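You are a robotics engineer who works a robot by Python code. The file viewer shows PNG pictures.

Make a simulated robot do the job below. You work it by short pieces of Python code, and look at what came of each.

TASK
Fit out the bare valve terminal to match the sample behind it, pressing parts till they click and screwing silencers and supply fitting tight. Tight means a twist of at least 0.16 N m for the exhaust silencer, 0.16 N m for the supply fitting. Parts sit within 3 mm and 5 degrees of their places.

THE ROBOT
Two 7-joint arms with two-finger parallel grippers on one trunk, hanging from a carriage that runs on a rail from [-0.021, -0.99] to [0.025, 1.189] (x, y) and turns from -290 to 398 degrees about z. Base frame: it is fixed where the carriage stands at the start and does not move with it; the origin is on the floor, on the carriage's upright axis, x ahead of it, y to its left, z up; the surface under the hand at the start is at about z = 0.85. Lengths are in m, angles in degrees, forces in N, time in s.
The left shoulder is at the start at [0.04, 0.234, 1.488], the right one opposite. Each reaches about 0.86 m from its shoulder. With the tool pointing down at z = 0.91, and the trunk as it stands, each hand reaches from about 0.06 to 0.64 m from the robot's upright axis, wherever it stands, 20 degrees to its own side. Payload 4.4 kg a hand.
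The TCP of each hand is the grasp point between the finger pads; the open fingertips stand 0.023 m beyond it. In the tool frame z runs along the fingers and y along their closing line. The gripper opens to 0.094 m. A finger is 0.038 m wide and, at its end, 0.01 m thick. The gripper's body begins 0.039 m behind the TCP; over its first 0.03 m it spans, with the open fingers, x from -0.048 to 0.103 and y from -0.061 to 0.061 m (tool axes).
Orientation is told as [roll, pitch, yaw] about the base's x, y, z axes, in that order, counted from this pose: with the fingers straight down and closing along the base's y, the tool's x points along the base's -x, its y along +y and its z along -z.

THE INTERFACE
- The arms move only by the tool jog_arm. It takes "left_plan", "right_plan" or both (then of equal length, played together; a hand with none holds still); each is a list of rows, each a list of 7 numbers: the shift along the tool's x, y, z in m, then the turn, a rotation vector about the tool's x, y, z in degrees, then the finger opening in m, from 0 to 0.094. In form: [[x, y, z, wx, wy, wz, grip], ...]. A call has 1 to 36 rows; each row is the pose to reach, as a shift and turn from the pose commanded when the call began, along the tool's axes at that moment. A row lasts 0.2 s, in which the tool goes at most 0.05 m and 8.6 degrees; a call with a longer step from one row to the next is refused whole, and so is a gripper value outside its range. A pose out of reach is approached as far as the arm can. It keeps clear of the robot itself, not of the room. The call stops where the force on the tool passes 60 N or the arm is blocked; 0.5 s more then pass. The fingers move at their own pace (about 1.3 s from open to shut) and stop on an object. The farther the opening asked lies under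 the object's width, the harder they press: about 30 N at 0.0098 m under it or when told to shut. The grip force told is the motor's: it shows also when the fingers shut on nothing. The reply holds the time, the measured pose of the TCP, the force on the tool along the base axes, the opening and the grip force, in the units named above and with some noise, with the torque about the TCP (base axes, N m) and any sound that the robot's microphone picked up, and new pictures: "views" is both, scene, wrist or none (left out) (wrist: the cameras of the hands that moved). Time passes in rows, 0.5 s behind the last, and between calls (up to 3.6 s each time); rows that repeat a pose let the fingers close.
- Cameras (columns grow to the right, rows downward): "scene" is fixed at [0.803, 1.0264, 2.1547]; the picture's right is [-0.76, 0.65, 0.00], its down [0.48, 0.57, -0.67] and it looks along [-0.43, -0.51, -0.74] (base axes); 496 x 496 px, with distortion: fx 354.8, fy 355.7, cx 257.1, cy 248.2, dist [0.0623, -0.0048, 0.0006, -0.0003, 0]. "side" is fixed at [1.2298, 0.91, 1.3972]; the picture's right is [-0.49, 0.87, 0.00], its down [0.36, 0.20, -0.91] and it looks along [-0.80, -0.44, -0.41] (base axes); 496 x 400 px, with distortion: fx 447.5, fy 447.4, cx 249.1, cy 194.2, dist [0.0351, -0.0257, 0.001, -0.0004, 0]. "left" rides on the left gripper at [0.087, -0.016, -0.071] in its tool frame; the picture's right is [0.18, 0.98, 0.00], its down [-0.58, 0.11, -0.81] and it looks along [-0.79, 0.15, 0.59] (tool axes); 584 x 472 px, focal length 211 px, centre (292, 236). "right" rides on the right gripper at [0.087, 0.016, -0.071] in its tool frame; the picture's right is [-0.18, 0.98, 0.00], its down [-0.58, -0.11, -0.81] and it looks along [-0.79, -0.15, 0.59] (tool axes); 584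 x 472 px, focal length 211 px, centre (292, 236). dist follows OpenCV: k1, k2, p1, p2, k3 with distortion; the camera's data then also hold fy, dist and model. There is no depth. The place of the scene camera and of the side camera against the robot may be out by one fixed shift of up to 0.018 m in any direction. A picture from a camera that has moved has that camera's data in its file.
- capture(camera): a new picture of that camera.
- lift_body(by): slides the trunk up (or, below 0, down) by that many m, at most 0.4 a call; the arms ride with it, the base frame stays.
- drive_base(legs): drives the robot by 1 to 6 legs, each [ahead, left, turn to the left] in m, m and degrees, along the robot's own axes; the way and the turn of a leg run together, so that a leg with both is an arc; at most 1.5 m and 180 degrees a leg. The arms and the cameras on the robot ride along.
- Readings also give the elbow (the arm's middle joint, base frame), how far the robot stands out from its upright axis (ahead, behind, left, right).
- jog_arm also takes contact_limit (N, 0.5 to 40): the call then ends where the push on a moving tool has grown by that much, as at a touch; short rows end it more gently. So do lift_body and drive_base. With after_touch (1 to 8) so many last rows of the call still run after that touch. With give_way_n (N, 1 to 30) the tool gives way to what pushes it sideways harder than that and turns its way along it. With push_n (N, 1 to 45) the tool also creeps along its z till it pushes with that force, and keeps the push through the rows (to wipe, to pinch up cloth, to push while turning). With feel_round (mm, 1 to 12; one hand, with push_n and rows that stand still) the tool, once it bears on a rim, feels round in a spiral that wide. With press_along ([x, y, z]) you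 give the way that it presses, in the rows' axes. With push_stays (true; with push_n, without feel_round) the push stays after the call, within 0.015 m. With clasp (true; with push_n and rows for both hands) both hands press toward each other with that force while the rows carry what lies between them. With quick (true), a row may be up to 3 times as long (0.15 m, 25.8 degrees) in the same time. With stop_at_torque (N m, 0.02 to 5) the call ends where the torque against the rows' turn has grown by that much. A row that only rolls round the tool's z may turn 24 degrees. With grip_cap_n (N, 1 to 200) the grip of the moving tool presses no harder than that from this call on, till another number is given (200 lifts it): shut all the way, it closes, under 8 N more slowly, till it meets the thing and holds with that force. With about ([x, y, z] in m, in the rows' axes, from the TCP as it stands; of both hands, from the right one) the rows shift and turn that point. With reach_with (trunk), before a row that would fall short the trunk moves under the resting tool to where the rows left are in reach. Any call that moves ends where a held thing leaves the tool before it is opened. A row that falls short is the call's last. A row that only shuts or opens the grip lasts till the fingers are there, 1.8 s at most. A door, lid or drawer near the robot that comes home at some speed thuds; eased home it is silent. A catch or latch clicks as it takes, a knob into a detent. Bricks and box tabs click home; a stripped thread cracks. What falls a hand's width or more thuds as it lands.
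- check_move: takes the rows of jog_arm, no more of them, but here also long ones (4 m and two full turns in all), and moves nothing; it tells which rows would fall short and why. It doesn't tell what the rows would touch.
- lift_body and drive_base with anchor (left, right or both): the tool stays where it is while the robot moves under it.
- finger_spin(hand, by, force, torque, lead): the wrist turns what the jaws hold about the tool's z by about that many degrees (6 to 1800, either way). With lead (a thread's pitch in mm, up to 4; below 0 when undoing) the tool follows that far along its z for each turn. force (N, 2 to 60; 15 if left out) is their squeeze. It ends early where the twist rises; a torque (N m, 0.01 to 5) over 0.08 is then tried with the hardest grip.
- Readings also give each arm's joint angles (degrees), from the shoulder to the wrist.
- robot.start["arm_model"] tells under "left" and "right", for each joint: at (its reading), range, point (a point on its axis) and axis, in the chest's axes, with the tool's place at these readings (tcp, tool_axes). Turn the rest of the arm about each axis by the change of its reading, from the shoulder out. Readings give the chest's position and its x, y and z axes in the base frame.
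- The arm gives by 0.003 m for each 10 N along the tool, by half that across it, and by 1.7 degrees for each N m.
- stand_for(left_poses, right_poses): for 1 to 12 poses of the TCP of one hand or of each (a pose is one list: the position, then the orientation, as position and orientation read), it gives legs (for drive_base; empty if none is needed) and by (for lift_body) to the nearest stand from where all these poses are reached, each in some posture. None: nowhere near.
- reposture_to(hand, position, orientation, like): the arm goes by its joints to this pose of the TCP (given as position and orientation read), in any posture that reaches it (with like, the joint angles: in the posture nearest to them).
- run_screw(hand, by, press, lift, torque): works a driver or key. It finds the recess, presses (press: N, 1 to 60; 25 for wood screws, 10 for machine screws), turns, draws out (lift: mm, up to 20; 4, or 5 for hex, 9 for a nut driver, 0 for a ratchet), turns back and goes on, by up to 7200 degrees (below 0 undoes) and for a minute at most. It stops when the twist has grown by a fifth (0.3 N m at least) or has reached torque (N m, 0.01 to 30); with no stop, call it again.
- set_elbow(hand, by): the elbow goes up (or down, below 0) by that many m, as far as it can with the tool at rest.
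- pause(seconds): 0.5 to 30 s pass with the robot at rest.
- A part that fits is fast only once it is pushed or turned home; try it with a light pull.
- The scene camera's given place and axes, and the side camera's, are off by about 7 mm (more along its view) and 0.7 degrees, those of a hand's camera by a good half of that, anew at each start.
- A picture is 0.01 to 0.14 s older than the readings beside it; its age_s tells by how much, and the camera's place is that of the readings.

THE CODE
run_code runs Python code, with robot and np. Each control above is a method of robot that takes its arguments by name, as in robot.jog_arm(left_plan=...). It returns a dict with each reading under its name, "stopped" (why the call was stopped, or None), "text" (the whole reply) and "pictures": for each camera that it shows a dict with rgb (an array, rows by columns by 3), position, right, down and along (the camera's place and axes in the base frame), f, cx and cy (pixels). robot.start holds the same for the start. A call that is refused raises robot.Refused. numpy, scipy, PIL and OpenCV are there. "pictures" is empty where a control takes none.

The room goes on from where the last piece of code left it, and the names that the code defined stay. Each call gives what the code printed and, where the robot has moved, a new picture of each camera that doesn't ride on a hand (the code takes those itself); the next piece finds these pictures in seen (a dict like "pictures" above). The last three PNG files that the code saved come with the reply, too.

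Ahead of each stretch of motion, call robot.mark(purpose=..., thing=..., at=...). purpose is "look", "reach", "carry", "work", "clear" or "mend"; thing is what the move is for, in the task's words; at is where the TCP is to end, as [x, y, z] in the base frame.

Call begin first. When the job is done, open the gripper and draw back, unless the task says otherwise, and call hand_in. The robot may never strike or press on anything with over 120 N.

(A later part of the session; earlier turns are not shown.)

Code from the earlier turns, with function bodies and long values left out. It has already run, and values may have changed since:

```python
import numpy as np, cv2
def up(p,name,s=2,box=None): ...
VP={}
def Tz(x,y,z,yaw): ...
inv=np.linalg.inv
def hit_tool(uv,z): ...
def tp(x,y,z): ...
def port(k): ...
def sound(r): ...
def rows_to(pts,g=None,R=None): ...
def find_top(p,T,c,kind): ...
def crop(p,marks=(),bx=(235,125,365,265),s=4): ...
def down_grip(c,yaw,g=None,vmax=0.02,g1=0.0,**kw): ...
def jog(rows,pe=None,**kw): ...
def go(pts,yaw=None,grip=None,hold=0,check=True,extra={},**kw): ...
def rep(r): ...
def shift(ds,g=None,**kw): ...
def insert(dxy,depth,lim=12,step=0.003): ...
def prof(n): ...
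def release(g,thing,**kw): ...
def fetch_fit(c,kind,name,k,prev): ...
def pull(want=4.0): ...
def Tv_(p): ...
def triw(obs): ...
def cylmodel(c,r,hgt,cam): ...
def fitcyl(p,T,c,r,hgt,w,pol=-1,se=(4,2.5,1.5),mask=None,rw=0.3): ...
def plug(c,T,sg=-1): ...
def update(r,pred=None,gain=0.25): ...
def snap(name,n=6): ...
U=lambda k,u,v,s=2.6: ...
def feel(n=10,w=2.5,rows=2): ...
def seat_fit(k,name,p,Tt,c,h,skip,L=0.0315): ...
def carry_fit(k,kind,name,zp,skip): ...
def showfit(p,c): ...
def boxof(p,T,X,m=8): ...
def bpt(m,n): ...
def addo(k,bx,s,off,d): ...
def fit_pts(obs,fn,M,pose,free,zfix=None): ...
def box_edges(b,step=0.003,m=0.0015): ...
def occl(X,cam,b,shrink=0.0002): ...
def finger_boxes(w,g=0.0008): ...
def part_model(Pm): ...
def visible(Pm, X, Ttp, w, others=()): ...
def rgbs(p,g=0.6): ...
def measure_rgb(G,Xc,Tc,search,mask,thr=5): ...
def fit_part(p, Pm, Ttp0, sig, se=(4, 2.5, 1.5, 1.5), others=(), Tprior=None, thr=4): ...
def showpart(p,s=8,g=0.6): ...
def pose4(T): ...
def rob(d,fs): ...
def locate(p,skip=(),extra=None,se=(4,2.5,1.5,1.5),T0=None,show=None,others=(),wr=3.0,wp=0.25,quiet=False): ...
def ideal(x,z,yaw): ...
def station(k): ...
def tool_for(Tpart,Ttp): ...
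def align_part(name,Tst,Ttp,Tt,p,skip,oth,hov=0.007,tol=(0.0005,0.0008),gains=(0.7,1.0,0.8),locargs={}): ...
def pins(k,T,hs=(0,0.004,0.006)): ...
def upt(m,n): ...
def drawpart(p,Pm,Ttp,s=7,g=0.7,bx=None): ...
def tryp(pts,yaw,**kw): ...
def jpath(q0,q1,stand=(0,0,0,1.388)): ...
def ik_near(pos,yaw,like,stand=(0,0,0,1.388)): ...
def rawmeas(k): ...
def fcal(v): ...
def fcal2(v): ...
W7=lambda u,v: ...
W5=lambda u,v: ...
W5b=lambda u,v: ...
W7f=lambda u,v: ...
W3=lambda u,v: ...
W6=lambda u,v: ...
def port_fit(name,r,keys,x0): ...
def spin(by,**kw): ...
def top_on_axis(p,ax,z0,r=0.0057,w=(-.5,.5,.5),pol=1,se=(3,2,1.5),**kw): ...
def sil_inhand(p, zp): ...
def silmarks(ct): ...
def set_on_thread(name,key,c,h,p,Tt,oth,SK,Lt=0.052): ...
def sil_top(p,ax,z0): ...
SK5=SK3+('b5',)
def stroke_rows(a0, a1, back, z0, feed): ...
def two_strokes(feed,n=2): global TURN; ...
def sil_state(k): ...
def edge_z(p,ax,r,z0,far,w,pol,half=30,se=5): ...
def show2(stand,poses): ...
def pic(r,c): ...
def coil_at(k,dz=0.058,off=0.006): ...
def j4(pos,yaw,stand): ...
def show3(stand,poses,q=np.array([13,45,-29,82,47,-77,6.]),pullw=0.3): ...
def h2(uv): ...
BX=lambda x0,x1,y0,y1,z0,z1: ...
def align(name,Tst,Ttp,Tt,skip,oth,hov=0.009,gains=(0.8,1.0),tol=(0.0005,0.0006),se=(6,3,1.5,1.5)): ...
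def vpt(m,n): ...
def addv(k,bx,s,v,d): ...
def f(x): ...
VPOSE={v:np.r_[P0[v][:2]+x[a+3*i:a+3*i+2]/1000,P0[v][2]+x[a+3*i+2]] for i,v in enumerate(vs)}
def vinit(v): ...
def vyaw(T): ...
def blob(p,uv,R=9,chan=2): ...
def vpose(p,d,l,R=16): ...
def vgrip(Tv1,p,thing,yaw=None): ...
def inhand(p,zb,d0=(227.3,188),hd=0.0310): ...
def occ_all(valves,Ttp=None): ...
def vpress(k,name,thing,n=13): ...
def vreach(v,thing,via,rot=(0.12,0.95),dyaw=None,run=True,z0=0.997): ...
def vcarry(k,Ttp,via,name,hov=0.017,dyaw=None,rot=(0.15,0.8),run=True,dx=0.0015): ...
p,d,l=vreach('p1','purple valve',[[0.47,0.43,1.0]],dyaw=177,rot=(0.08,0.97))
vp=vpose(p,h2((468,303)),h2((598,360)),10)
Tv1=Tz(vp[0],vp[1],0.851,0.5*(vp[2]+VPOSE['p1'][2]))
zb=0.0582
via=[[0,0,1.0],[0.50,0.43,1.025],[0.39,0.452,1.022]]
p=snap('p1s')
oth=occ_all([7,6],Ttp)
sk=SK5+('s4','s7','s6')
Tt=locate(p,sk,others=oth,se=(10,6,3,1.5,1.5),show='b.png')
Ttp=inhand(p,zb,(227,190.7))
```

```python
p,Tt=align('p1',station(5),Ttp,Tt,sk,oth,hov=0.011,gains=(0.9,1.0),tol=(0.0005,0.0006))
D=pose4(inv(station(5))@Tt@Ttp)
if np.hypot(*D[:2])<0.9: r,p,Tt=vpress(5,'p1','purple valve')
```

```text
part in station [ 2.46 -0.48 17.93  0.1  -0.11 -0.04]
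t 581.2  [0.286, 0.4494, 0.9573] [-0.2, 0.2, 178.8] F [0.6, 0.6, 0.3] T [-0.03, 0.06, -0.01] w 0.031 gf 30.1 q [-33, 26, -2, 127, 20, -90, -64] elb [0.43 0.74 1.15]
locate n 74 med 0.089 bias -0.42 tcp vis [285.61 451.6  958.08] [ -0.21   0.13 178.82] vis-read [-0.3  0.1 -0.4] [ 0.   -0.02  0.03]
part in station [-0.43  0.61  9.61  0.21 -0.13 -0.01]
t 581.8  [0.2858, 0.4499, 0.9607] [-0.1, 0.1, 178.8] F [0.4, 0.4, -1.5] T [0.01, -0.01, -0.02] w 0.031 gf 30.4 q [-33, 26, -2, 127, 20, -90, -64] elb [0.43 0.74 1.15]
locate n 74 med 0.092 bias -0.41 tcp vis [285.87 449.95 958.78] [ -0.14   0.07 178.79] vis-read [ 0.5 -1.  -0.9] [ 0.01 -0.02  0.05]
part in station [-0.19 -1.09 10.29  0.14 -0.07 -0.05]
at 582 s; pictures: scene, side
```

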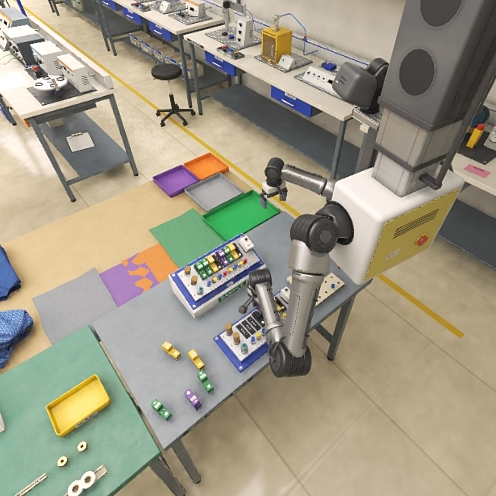

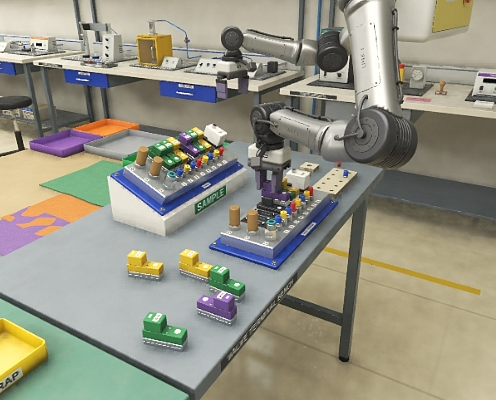

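```python
r=shift([[0.0001,0.0007,-0.0015],[0.0001,0.0008,-0.0025]])
r,p,Tt=vpress(5,'p1','purple valve')
```

```text
t 582.7  [0.286, 0.4492, 0.958] [-0.1, 0.1, 178.8] F [-0.3, -0.3, -0.5] T [0.0, 0.0, -0.02] w 0.031 gf 30.0 q [-33, 26, -3, 126, 20, -90, -64] elb [0.42 0.74 1.15]
t 585.0 STOP stopped in row 2 (left hand): it sank and bears again, or is held from two sides; the commanded pose is now the measured one [0.2857, 0.4505, 0.9502] [0.0, 0.1, 178.8] F [1.2, -1.3, -0.7] T [-0.07, 0.04, -0.02] w 0.031 gf 30.3 q [-33, 26, -3, 125, 20, -88, -64] elb [0.42 0.74 1.15]
    {'left_mean force': [0.09, 0.88, 5.57], 'the left tool went since the first touch': [0.0002, 0.0004, -0.0007], 'heard': 'snap', 'stopped in row 2 (left hand)': 'it sank and bears again, or is held from two sides; the commanded pose is now the measured one'}
locate n 80 med 0.09 bias -0.45 tcp vis [285.79 451.67 948.9 ] [ -0.05   0.11 178.82] vis-read [-0.1  0.4 -1. ] [ 0.   -0.03  0.03]
dot px [227.16 190.16] dot in tool [ -6.38 -40.27  27.2 ]
part in station [-0.22  0.45  0.38  0.05 -0.11 -0.01]
overlay box (190, 80, 360, 250) scale 6
at 585 s; pictures: scene, side, a.png
```

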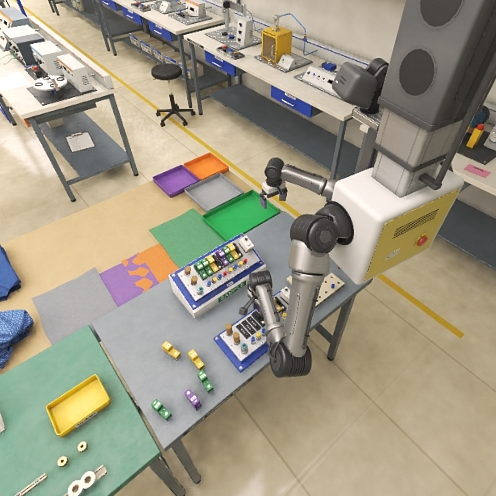

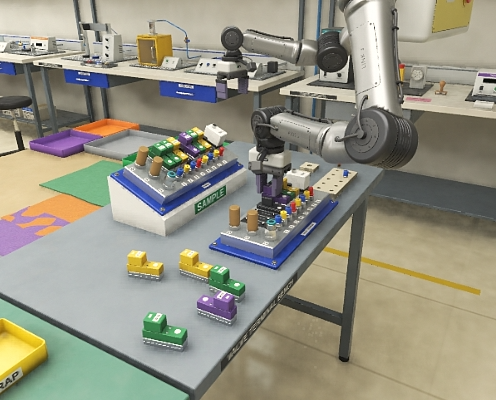

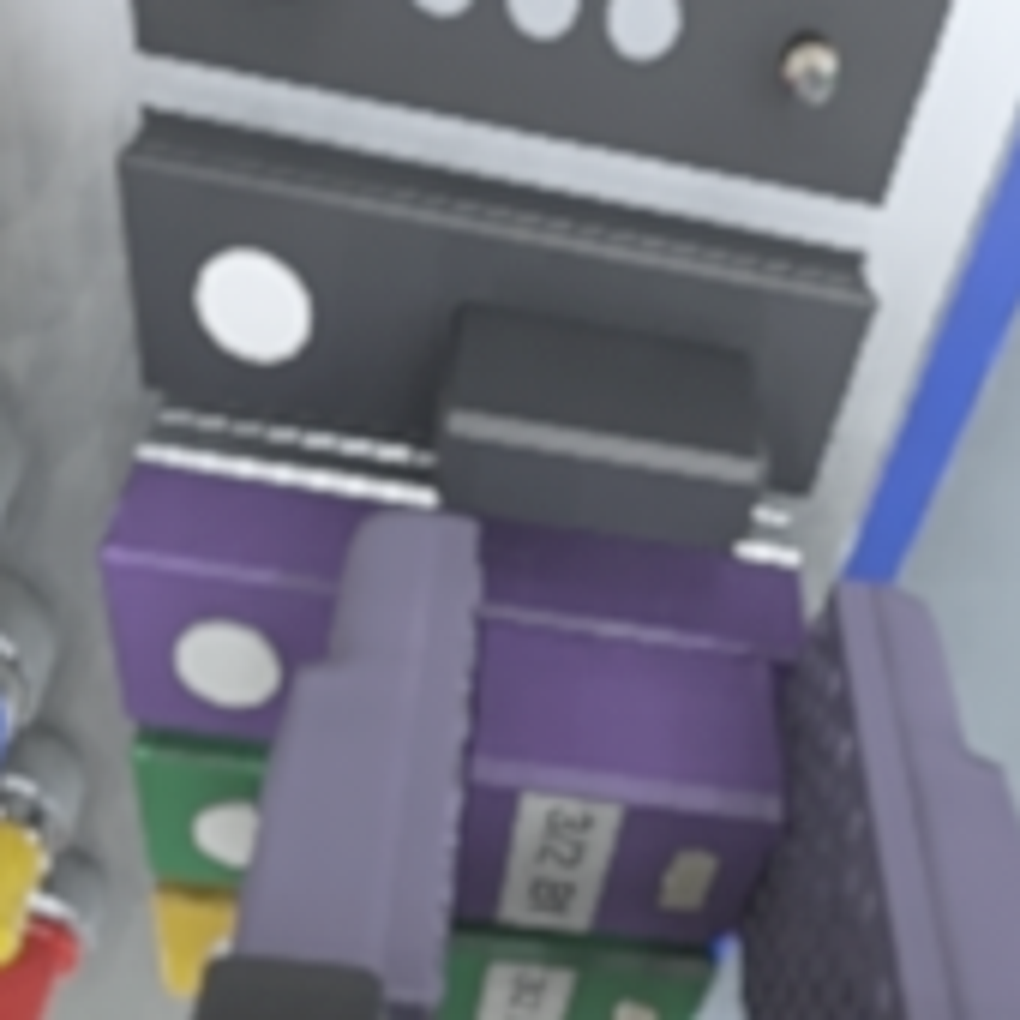

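```python
r=pull(3.8)
if r['held']:
    release(0.042,'purple valve')
    GP=np.array([0.005,-0.016,0.0575])
    t=vreach('y2','yellow valve',[[0.48,0.435,0.997]],run=False); print(t)
    if t[1].startswith('every'): p,d,l=vreach('y2','yellow valve',[[0.48,0.435,0.997]]); print(d,l)
```

```text
t 585.8  [0.2857, 0.4505, 0.9502] [0.0, 0.1, 178.8] F [-0.5, -2.0, -3.1] T [-0.03, -0.02, -0.03] w 0.031 gf 30.0 q [-33, 26, -3, 125, 20, -88, -64] elb [0.43 0.75 1.15]
   pull 1.3 mm, rose 0.0, held True
t 586.8  [0.2861, 0.451, 0.9494] [0.0, 0.1, 178.8] F [0.5, 1.1, -0.4] T [0.02, 0.0, 0.04] w 0.0421 gf 0.0 q [-33, 26, -3, 126, 20, -88, -64] elb [0.43 0.75 1.15]
    {'left_mean force': [-0.44, -1.17, -1.55]}
(12, 'every row is in reach')
t 589.7  [0.5962, 0.4166, 0.9492] [-0.2, 0.0, -179.7] F [-0.1, 1.0, 0.3] T [0.01, 0.01, 0.01] w 0.046 gf 0.0 q [-40, 44, 27, 92, 54, -72, -98] elb [0.53 0.71 1.23]
   rows 12 meas-target mm [ 0.1 -2.5 -1.3]
overlay box (0, 0, 584, 330) scale 2
[236.9388 152.1287] [301.5071 181.1539]
at 590 s; pictures: scene, side, a.png
```

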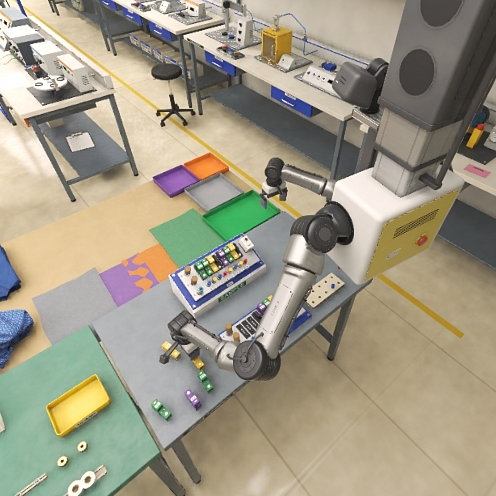

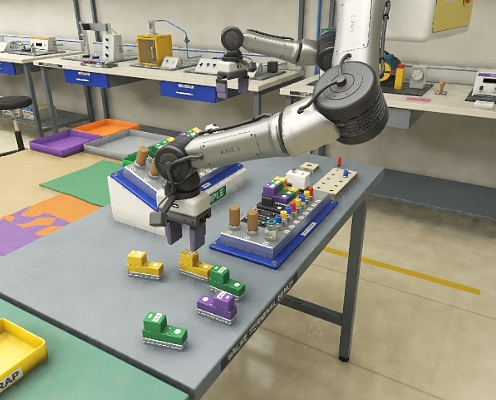

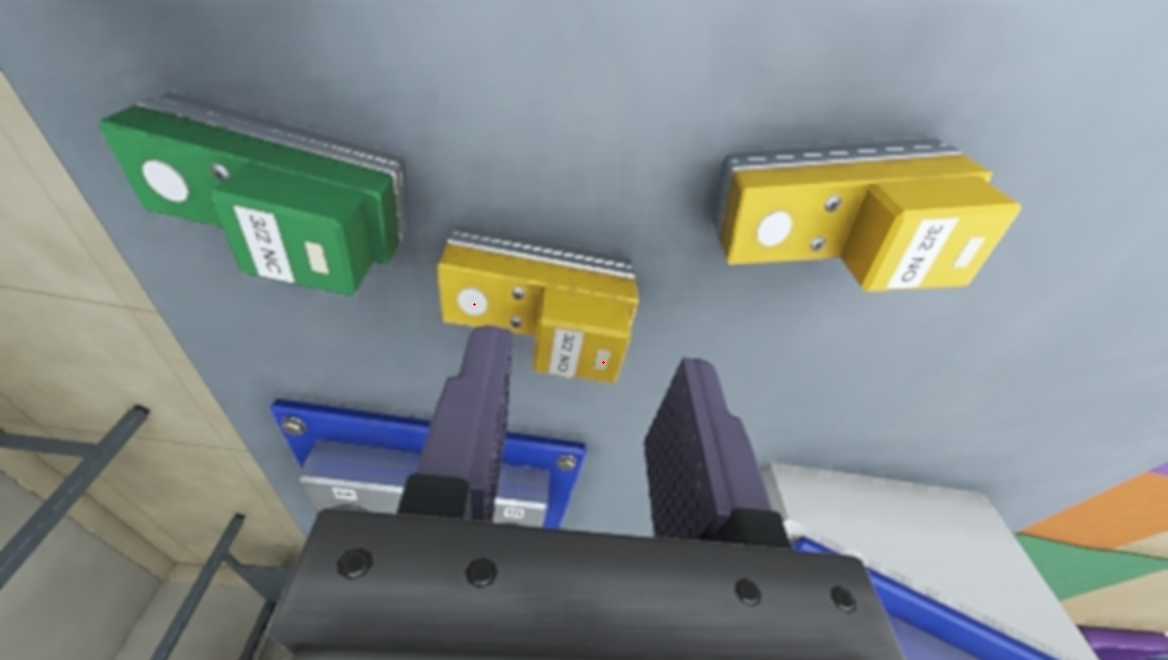

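```python
vp=vpose(p,h2((472,302)),h2((603,360)),10); print(vp,VPOSE['y2'])
Tv1=Tz(vp[0],vp[1],0.851,0.5*(vp[2]+VPOSE['y2'][2]))
r=vgrip(Tv1,p,'yellow valve')
p=snap('y2c'); crop(p,bx=(190,80,400,280),s=3).save('c.png')
zb=p['tcp'][2]-0.8503; print(zb); Ttp=inhand(p,zb)
assert 0.030<r['left_grip_width']<0.033 and abs(Ttp[0,3]+0.005)<0.003 and abs(Ttp[1,3]+0.0163)<0.001
via=[[0,0,1.0],[0.50,0.44,1.026],[0.39,0.45,1.024]]
r=vcarry(3,Ttp,via,'yellow valve',dx=0.0005)
p=snap('y2s'); up(p,'a.png',2); oth=occ_all([7,6,5],Ttp); sk=SK5+('s4','s7','s6','s5')
Tt=locate(p,sk,others=oth,se=(10,6,3,1.5,1.5),show='b.png'); Ttp=inhand(p,zb,(227,189)); print(pose4(inv(station(3))@Tt@Ttp))
```

```text
dot [0.5915 0.46   0.881 ] led [0.592  0.4119 0.9028] dist 48.2 yaw 0.5
[0.5918 0.436  0.4989] [0.591  0.435  0.3431]
to go [  0.2   1.4 -41.2]
t 591.7  [0.5975, 0.4205, 0.9084] [-0.2, 0.0, -179.7] F [-0.9, -0.8, 0.2] T [0.02, -0.02, -0.01] w 0.0313 gf 30.3 q [-36, 42, 22, 85, 52, -67, -100] elb [0.52 0.7  1.21]
overlay box (190, 80, 400, 280) scale 3
0.057909599234499454
dot px [227.22 189.6 ] dot in tool [ -5.64 -40.14  26.91]
t 594.5  [0.3392, 0.4504, 0.9635] [0.1, 0.1, 178.8] F [0.4, -0.2, -1.0] T [-0.02, -0.03, 0.0] w 0.0312 gf 29.8 q [-38, 31, 5, 126, 27, -85, -67] elb [0.46 0.75 1.18]
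   rows 12 meas-target mm [-0.7 -0.4 -1.7]
locate n 116 med 0.083 bias -0.31 tcp vis [339.32 451.59 963.59] [  0.08   0.01 178.84] vis-read [-0.   0.  -0.2] [ 0.   -0.03  0.01]
overlay box (200, 13, 361, 168) scale 4
dot px [227.3  189.36] dot in tool [ -5.43 -40.09  26.91]
[ 0.14  1.14 15.33 -0.08 -0.01  0.01]
at 594 s; pictures: scene, side, c.png, a.png, b.png
```

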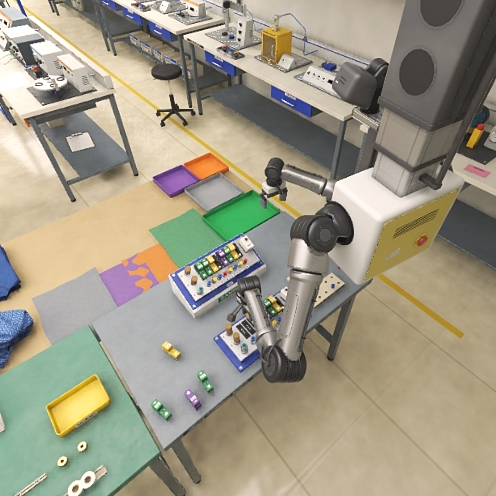

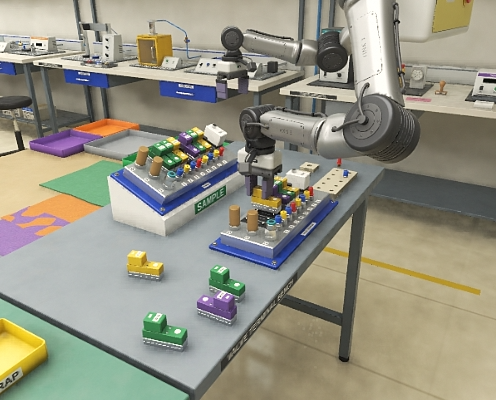

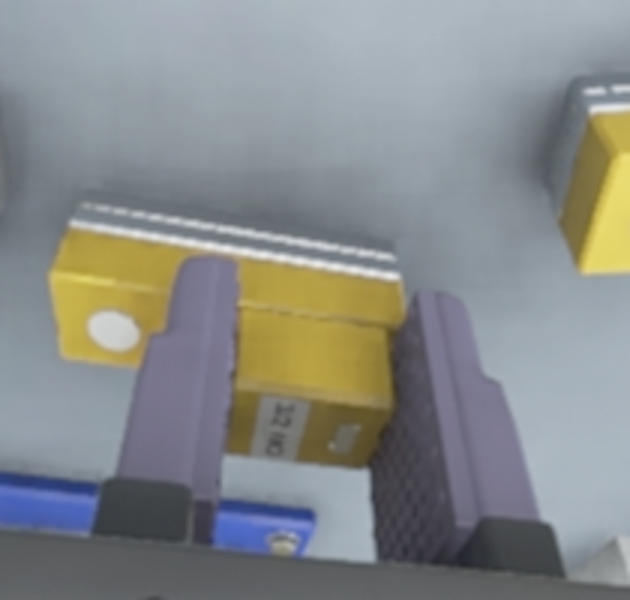

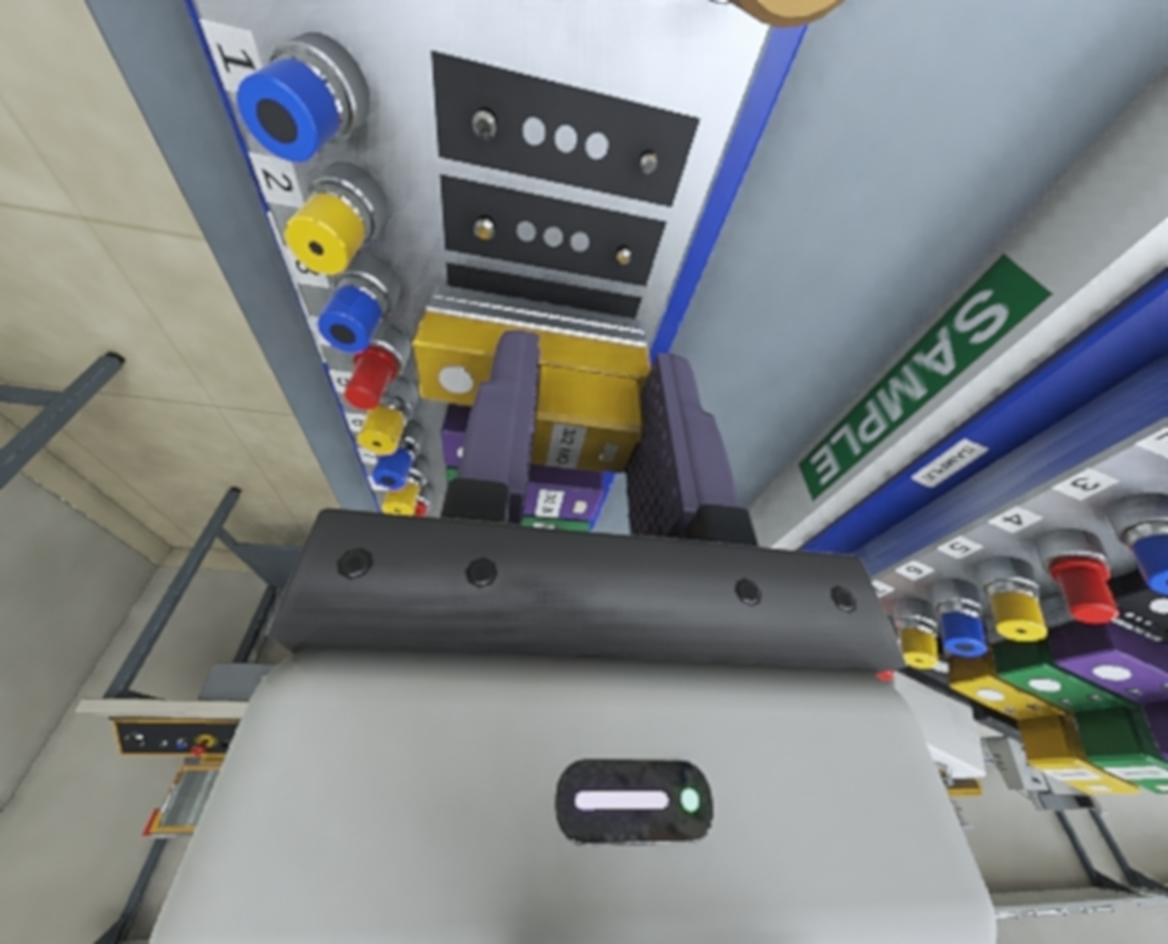

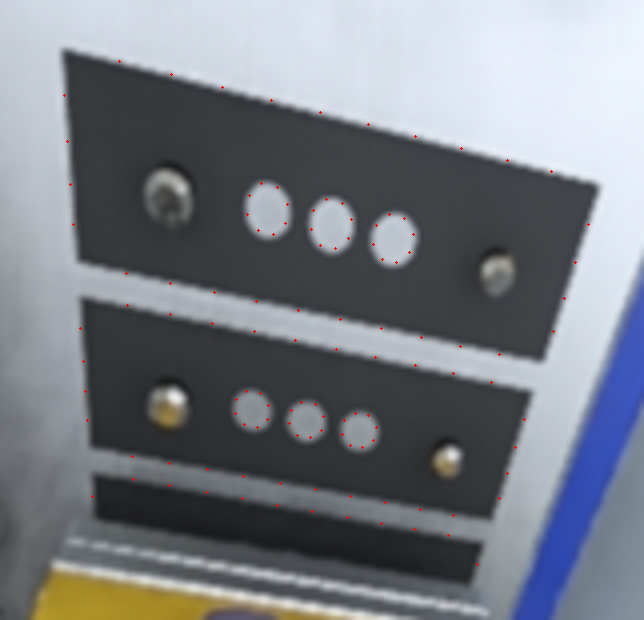

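```python
def stn(k): return station(k)@Tz(-0.0001,0.0004,0,0)
p,Tt=align('y2',stn(3),Ttp,Tt,sk,oth,hov=0.010,gains=(0.8,0.7),tol=(0.0005,0.0008))
D=pose4(inv(stn(3))@Tt@Ttp)
if np.hypot(*D[:2])<1.0: r,p,Tt=vpress(3,'y2','yellow valve')
```

```text
part in station [ 0.24  0.74 15.33 -0.08 -0.01  0.01]
t 595.2  [0.3395, 0.4506, 0.9588] [0.0, 0.1, 178.8] F [-0.7, 0.2, -0.9] T [0.02, 0.0, 0.0] w 0.0312 gf 30.1 q [-38, 31, 4, 125, 27, -85, -67] elb [0.46 0.75 1.18]
locate n 114 med 0.117 bias -0.29 tcp vis [338.61 450.87 959.12] [  0.03  -0.04 178.82] vis-read [-0.6 -0.7  0. ] [ 0.01 -0.05 -0.  ]
part in station [-0.5   0.06 10.88 -0.03  0.04 -0.01]
t 597.9 STOP stopped in row 2 (left hand): it sank and bears again, or is held from two sides; the commanded pose is now the measured one [0.3386, 0.4497, 0.9488] [-0.4, 0.0, 178.8] F [2.1, -0.5, -0.8] T [-0.02, 0.04, 0.0] w 0.0312 gf 29.1 q [-37, 31, 3, 123, 27, -84, -67] elb [0.46 0.75 1.17]
    {'left_mean force': [0.16, 0.41, 4.44], 'the left tool went since the first touch': [0.0001, -0.0002, -0.0009], 'heard': 'snap', 'stopped in row 2 (left hand)': 'it sank and bears again, or is held from two sides; the commanded pose is now the measured one'}
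locate n 104 med 0.107 bias -0.36 tcp vis [339.42 450.37 949.12] [ -0.45  -0.   178.85] vis-read [ 0.8 -0.   0.4] [-0.    0.01  0.05]
dot px [227.34 189.35] dot in tool [ -5.43 -40.06  26.91]
part in station [0.25 0.44 1.02 0.45 0.   0.01]
overlay box (190, 80, 360, 250) scale 6
at 598 s; pictures: scene, side, a.png
```

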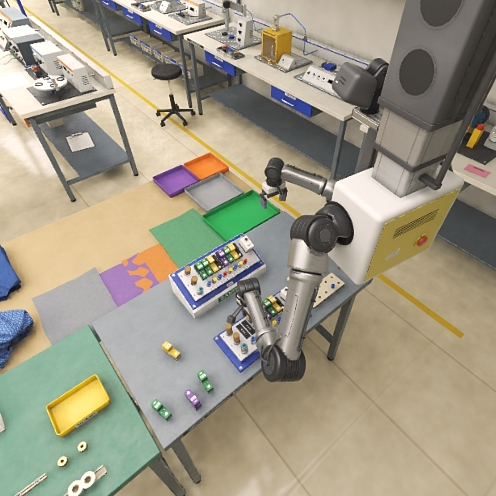

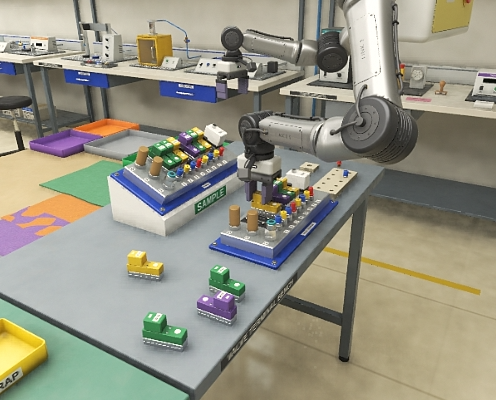

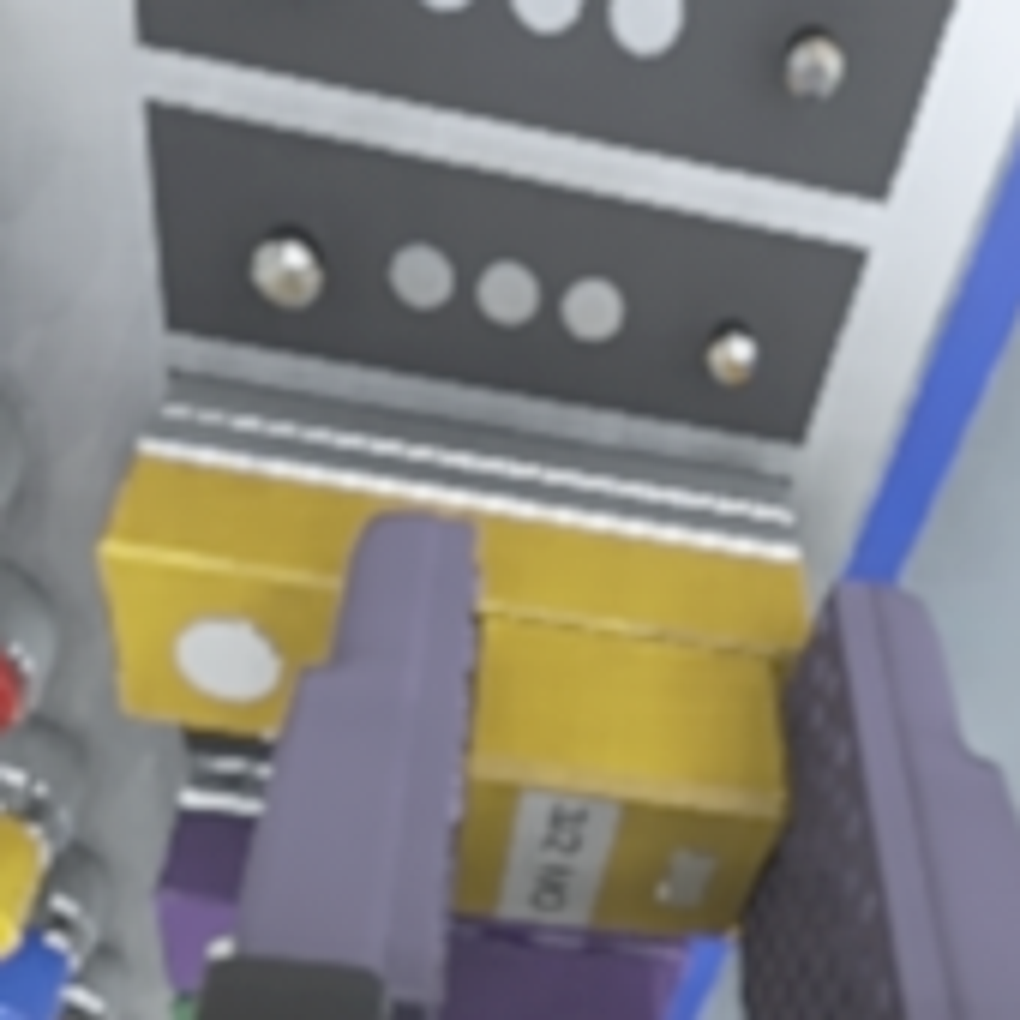

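```python
r=pull(3.8)
if r['held']:
    release(0.042,'yellow valve')
    GP=np.array([0.0055,-0.016,0.0575])
    print(vreach('g2','green valve',[[0.48,0.47,0.997]],run=False)); print(vreach('g3','green valve',[[0.48,0.455,0.997]],run=False))
```

```text
t 598.6  [0.3386, 0.4497, 0.9488] [-0.4, 0.0, 178.8] F [2.7, -1.5, -2.8] T [-0.05, 0.02, 0.0] w 0.0312 gf 30.1 q [-37, 31, 3, 123, 27, -84, -67] elb [0.46 0.75 1.17]
   pull 1.3 mm, rose 0.0, held True
t 599.8  [0.3386, 0.4497, 0.9487] [-0.4, 0.0, 178.8] F [0.0, -0.3, 0.9] T [0.0, -0.03, 0.0] w 0.0425 gf 0.0 q [-37, 31, 3, 123, 27, -84, -67] elb [0.46 0.75 1.17]
    {'left_mean force': [0.16, -0.43, 0.38]}
(11, 'every row is in reach')
(15, 'every row is in reach')
at 600 s; pictures: scene, side
```

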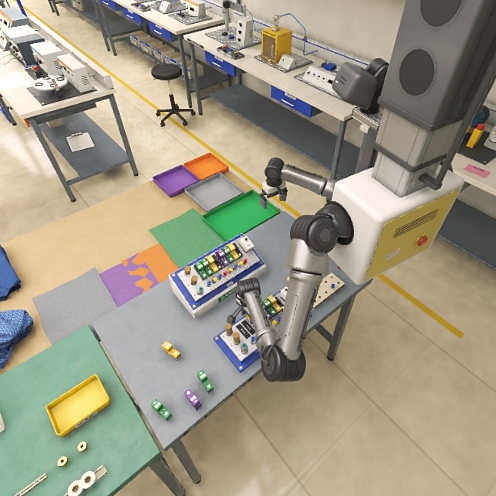

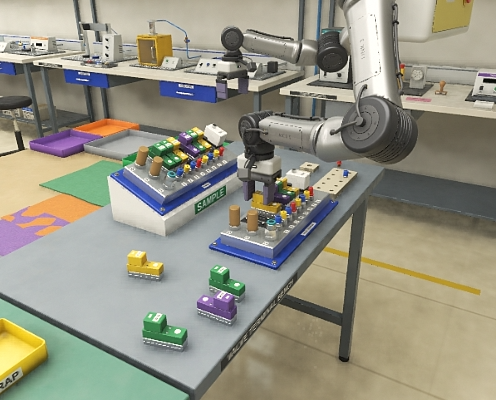

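```python
p,d,l=vreach('g2','green valve',[[0.48,0.47,0.997]]); print(d,l)
vp=vpose(p,d,l,10); print(vp,VPOSE['g2'])
```

```text
t 602.3  [0.617, 0.5072, 0.9494] [0.0, -0.1, 177.4] F [0.4, 0.8, 0.1] T [0.01, 0.02, 0.0] w 0.0462 gf 0.1 q [-51, 36, 37, 95, 54, -69, -110] elb [0.51 0.79 1.25]
   rows 11 meas-target mm [ 0.7 -0.1 -1.1]
overlay box (0, 0, 584, 330) scale 2
[238.4388 152.0496] [302.9451 181.2342]
dot [0.6122 0.5478 0.881 ] led [0.6098 0.4995 0.9028] dist 48.4 yaw -2.9
[ 0.611   0.5236 -2.905 ] [ 0.6116  0.5235 -2.8823]
at 602 s; pictures: scene, side, a.png
```

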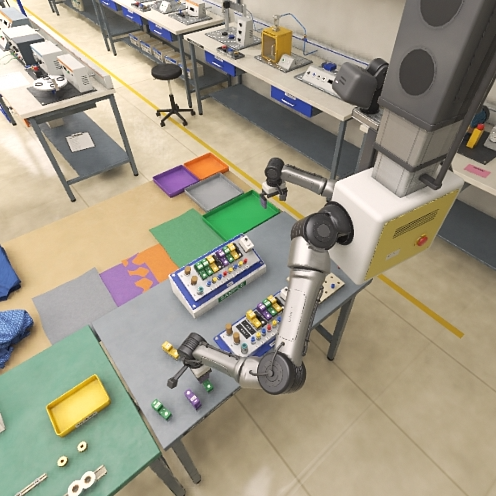

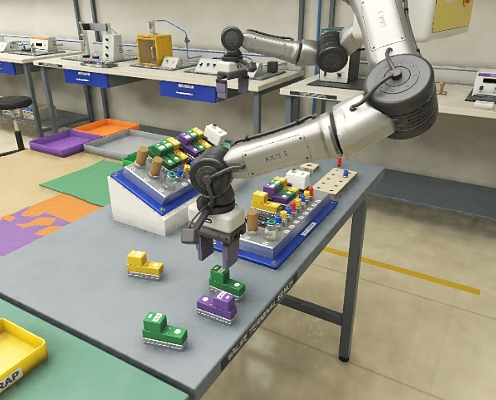

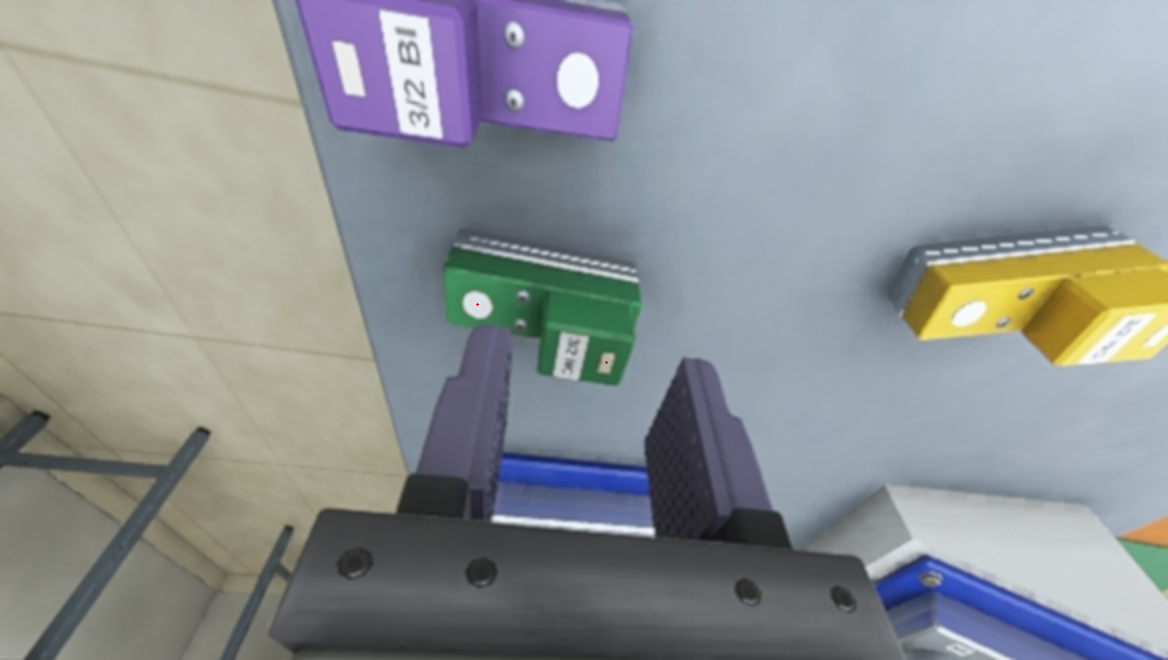

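```python
Tv1=Tz(vp[0],vp[1],0.851,0.5*(vp[2]+VPOSE['g2'][2]))
r=vgrip(Tv1,p,'green valve')
p=snap('g2c'); crop(p,bx=(190,80,400,280),s=3).save('c.png')
zb=p['tcp'][2]-0.8503; print(zb); Ttp=inhand(p,zb,(227,189.5))
assert 0.030<r['left_grip_width']<0.033 and -0.008<Ttp[0,3]<-0.0042 and abs(Ttp[1,3]+0.0163)<0.001
via=[[0,0,1.0],[0.51,0.465,1.027],[0.41,0.45,1.026]]
r=vcarry(2,Ttp,via,'green valve',dx=0.001)
p=snap('g2s'); up(p,'a.png',2); oth=occ_all([7,6,5,3],Ttp); sk=SK5+('s4','s7','s6','s5','s3')
Tt=locate(p,sk,others=oth,se=(10,6,3,1.5,1.5),show='b.png'); Ttp=inhand(p,zb,(227,189)); print(pose4(inv(stn(2))@Tt@Ttp))
```

```text
to go [ -0.9  -0.7 -41.6]
t 604.3  [0.6168, 0.5053, 0.9096] [0.0, -0.1, 176.9] F [-0.2, 0.1, 0.1] T [-0.01, -0.02, 0.01] w 0.0313 gf 29.9 q [-47, 35, 32, 88, 53, -65, -112] elb [0.5  0.77 1.22]
overlay box (190, 80, 400, 280) scale 3
0.05915084287585548
dot px [227.53 188.3 ] dot in tool [ -5.68 -40.17  28.15]
t 607.0  [0.3678, 0.4514, 0.9675] [0.1, 0.0, 178.8] F [0.3, 0.8, -0.5] T [-0.04, -0.04, 0.03] w 0.0313 gf 29.7 q [-39, 28, 12, 124, 29, -87, -74] elb [0.45 0.77 1.18]
   rows 12 meas-target mm [0.4 1.2 1. ]
locate n 64 med 0.104 bias -0.27 tcp vis [367.24 451.64 967.  ] [  0.     0.05 178.89] vis-read [-0.6 -0.3 -0.5] [-0.01 -0.03  0.04]
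overlay box (207, 73, 345, 167) scale 4
dot px [227.56 188.32] dot in tool [ -5.69 -40.16  28.15]
[ 0.92  1.51 17.52 -0.   -0.05  0.05]
at 607 s; pictures: scene, side, c.png, a.png, b.png
```

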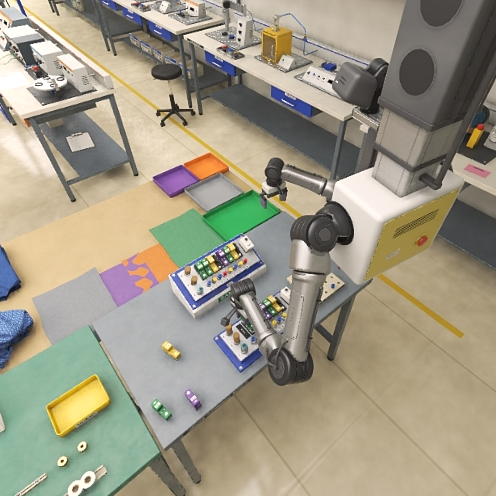

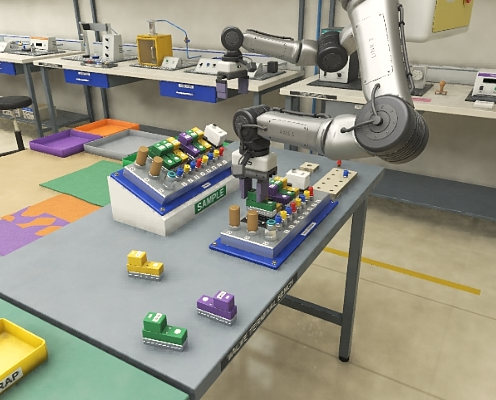

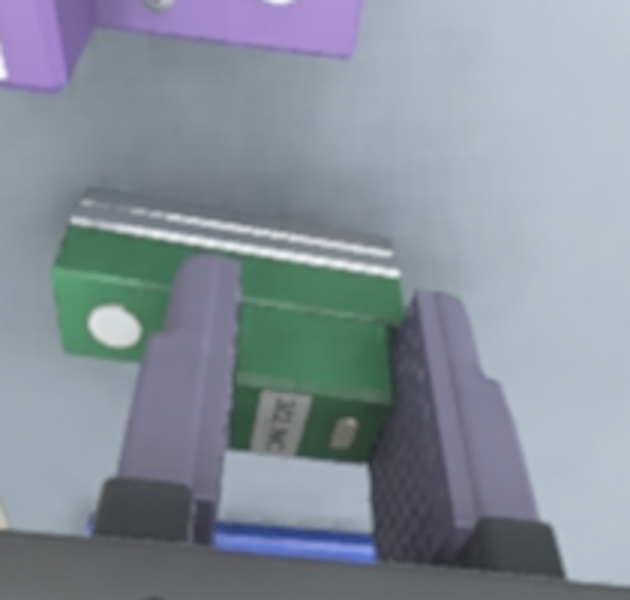

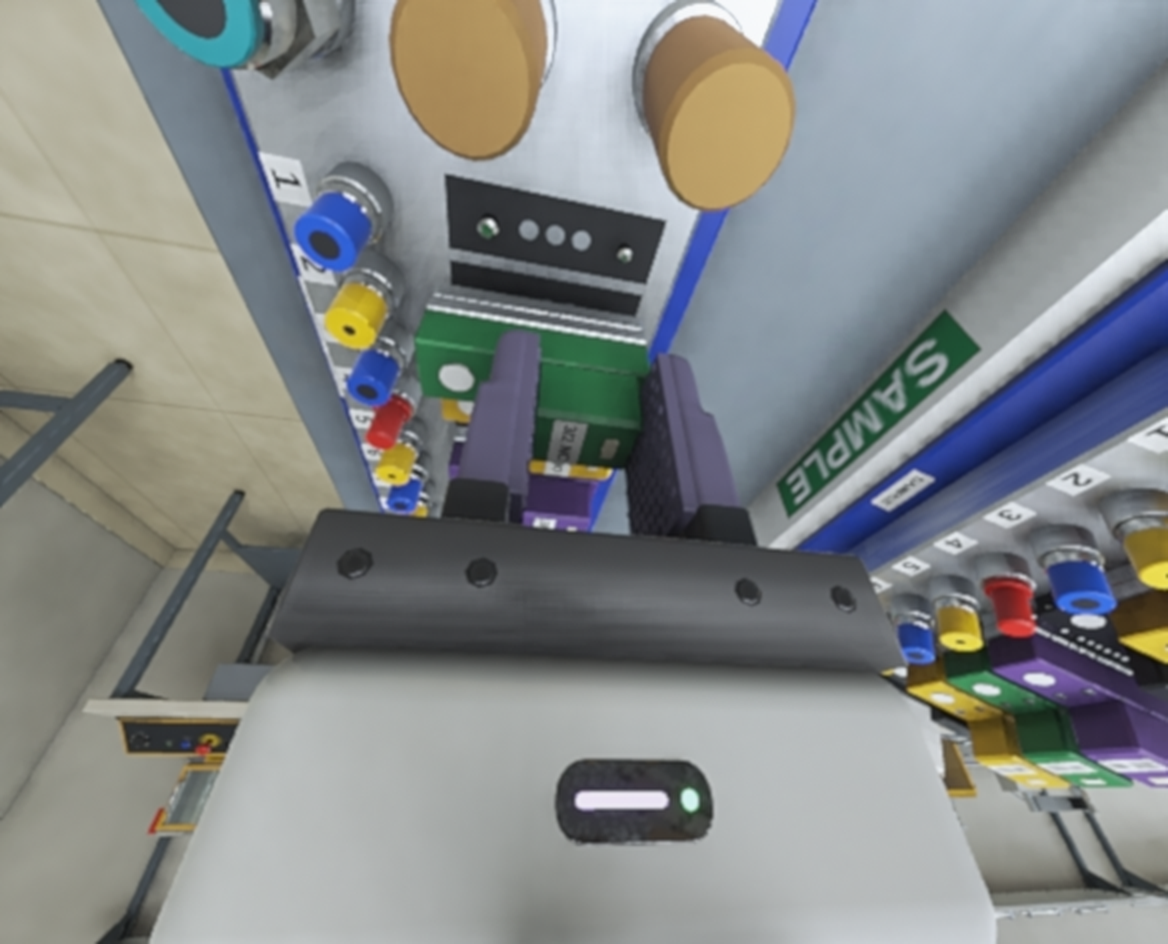

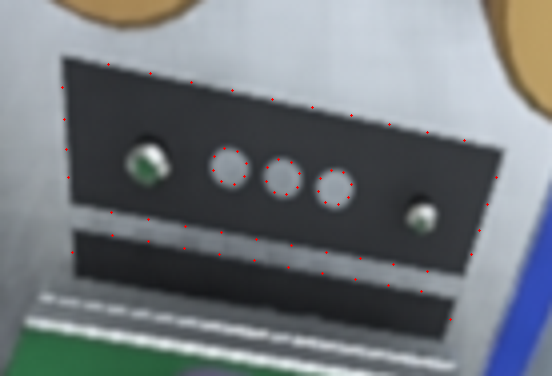

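```python
p,Tt=align('g2',stn(2),Ttp,Tt,sk,oth,hov=0.010,gains=(0.8,0.7),tol=(0.0005,0.0008))
D=pose4(inv(stn(2))@Tt@Ttp)
if np.hypot(*D[:2])<1.0: r,p,Tt=vpress(2,'g2','green valve')
```

```text
part in station [ 0.92  1.51 17.52 -0.   -0.05  0.05]
t 607.7  [0.3667, 0.4491, 0.9604] [0.2, 0.0, 178.8] F [-0.7, -0.6, -1.0] T [0.0, 0.03, 0.02] w 0.0313 gf 29.7 q [-39, 28, 11, 123, 28, -86, -74] elb [0.45 0.76 1.17]
locate n 57 med 0.083 bias -0.28 tcp vis [366.29 450.51 959.47] [  0.08  -0.02 178.89] vis-read [-0.3  0.2 -0.2] [-0.01 -0.02  0.02]
part in station [-0.08  0.28  9.98 -0.08  0.02  0.05]
t 610.3 STOP stopped in row 2 (left hand): it sank and bears again, or is held from two sides; the commanded pose is now the measured one [0.3663, 0.4494, 0.9509] [-0.2, 0.0, 178.9] F [2.9, 0.0, -0.3] T [-0.08, 0.02, 0.01] w 0.0313 gf 30.0 q [-38, 28, 10, 122, 28, -85, -74] elb [0.45 0.76 1.17]
    {'left_mean force': [0.11, 0.52, 4.53], 'the left tool went since the first touch': [0.0001, -0.0003, -0.0008], 'heard': 'snap', 'stopped in row 2 (left hand)': 'it sank and bears again, or is held from two sides; the commanded pose is now the measured one'}
locate n 47 med 0.097 bias -0.34 tcp vis [366.47 449.93 950.37] [ -0.25  -0.02 178.89] vis-read [-0.5 -0.1 -0.4] [ 0.01 -0.01 -0.02]
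dot px [227.6  188.23] dot in tool [ -5.61 -40.13  28.15]
part in station [0.1  0.41 0.97 0.25 0.02 0.05]
overlay box (190, 80, 360, 250) scale 6
at 610 s; pictures: scene, side, a.png
```

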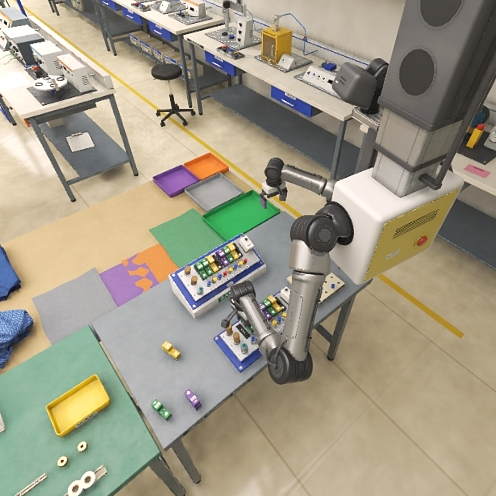

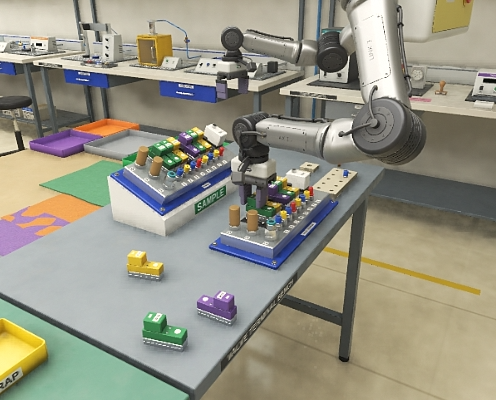

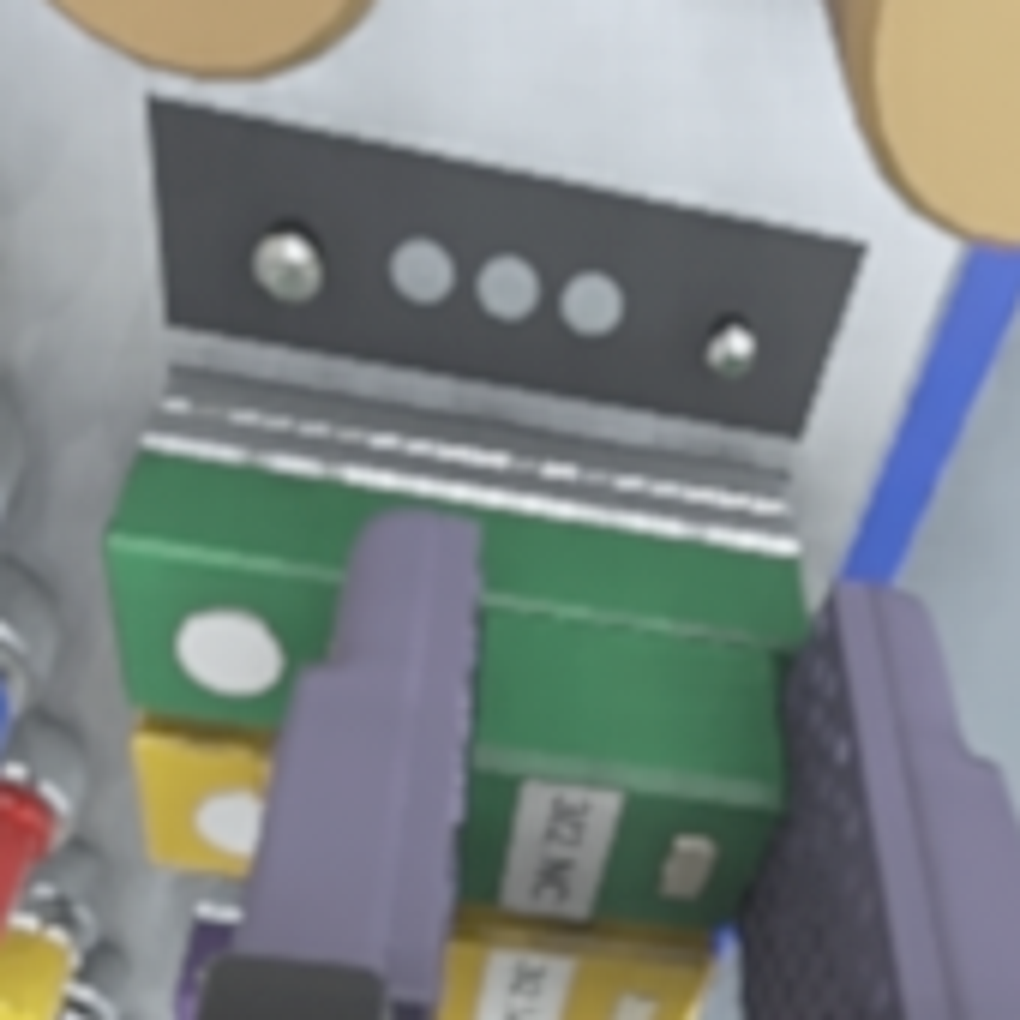

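```python
r=pull(3.8)
if r['held']:
    release(0.042,'green valve')
    t=vreach('g3','green valve',[[0.49,0.458,1.0]],run=False,z0=1.003); print(t)
    if t[1].startswith('every'):
        p,d,l=vreach('g3','green valve',[[0.49,0.458,1.0]],z0=1.003); print(d,l)
        vp=vpose(p,d,l,10); print(vp,VPOSE['g3'])
```

```text
t 611.0  [0.3664, 0.4495, 0.9509] [-0.2, 0.0, 178.9] F [2.2, -1.7, -3.4] T [-0.07, 0.03, -0.02] w 0.0313 gf 29.7 q [-38, 28, 10, 122, 28, -85, -74] elb [0.45 0.76 1.17]
   pull 1.3 mm, rose 0.0, held True
t 612.0  [0.3674, 0.4509, 0.9517] [-0.2, 0.0, 178.9] F [0.0, 0.6, -0.3] T [0.01, 0.02, 0.0] w 0.0424 gf 0.1 q [-38, 28, 10, 122, 28, -85, -74] elb [0.45 0.76 1.17]
    {'left_mean force': [0.63, -0.91, -1.14]}
(15, 'every row is in reach')
t 615.3  [0.7902, 0.4885, 0.9498] [-0.2, 0.1, -167.3] F [-0.6, 0.6, 0.4] T [-0.03, -0.05, 0.03] w 0.0451 gf 0.1 q [-33, 50, 38, 51, 65, -68, -125] elb [0.55 0.66 1.25]
   rows 15 meas-target mm [ 3.3 -2.5 -0.7]
overlay box (0, 0, 584, 330) scale 2
[235.8391 154.2516] [299.6258 182.768 ]
dot [0.7722 0.5281 0.881 ] led [0.7834 0.4812 0.9028] dist 48.2 yaw 13.4
[ 0.7778  0.5047 13.4139] [ 0.778   0.5054 12.9525]
at 615 s; pictures: scene, side, a.png
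```

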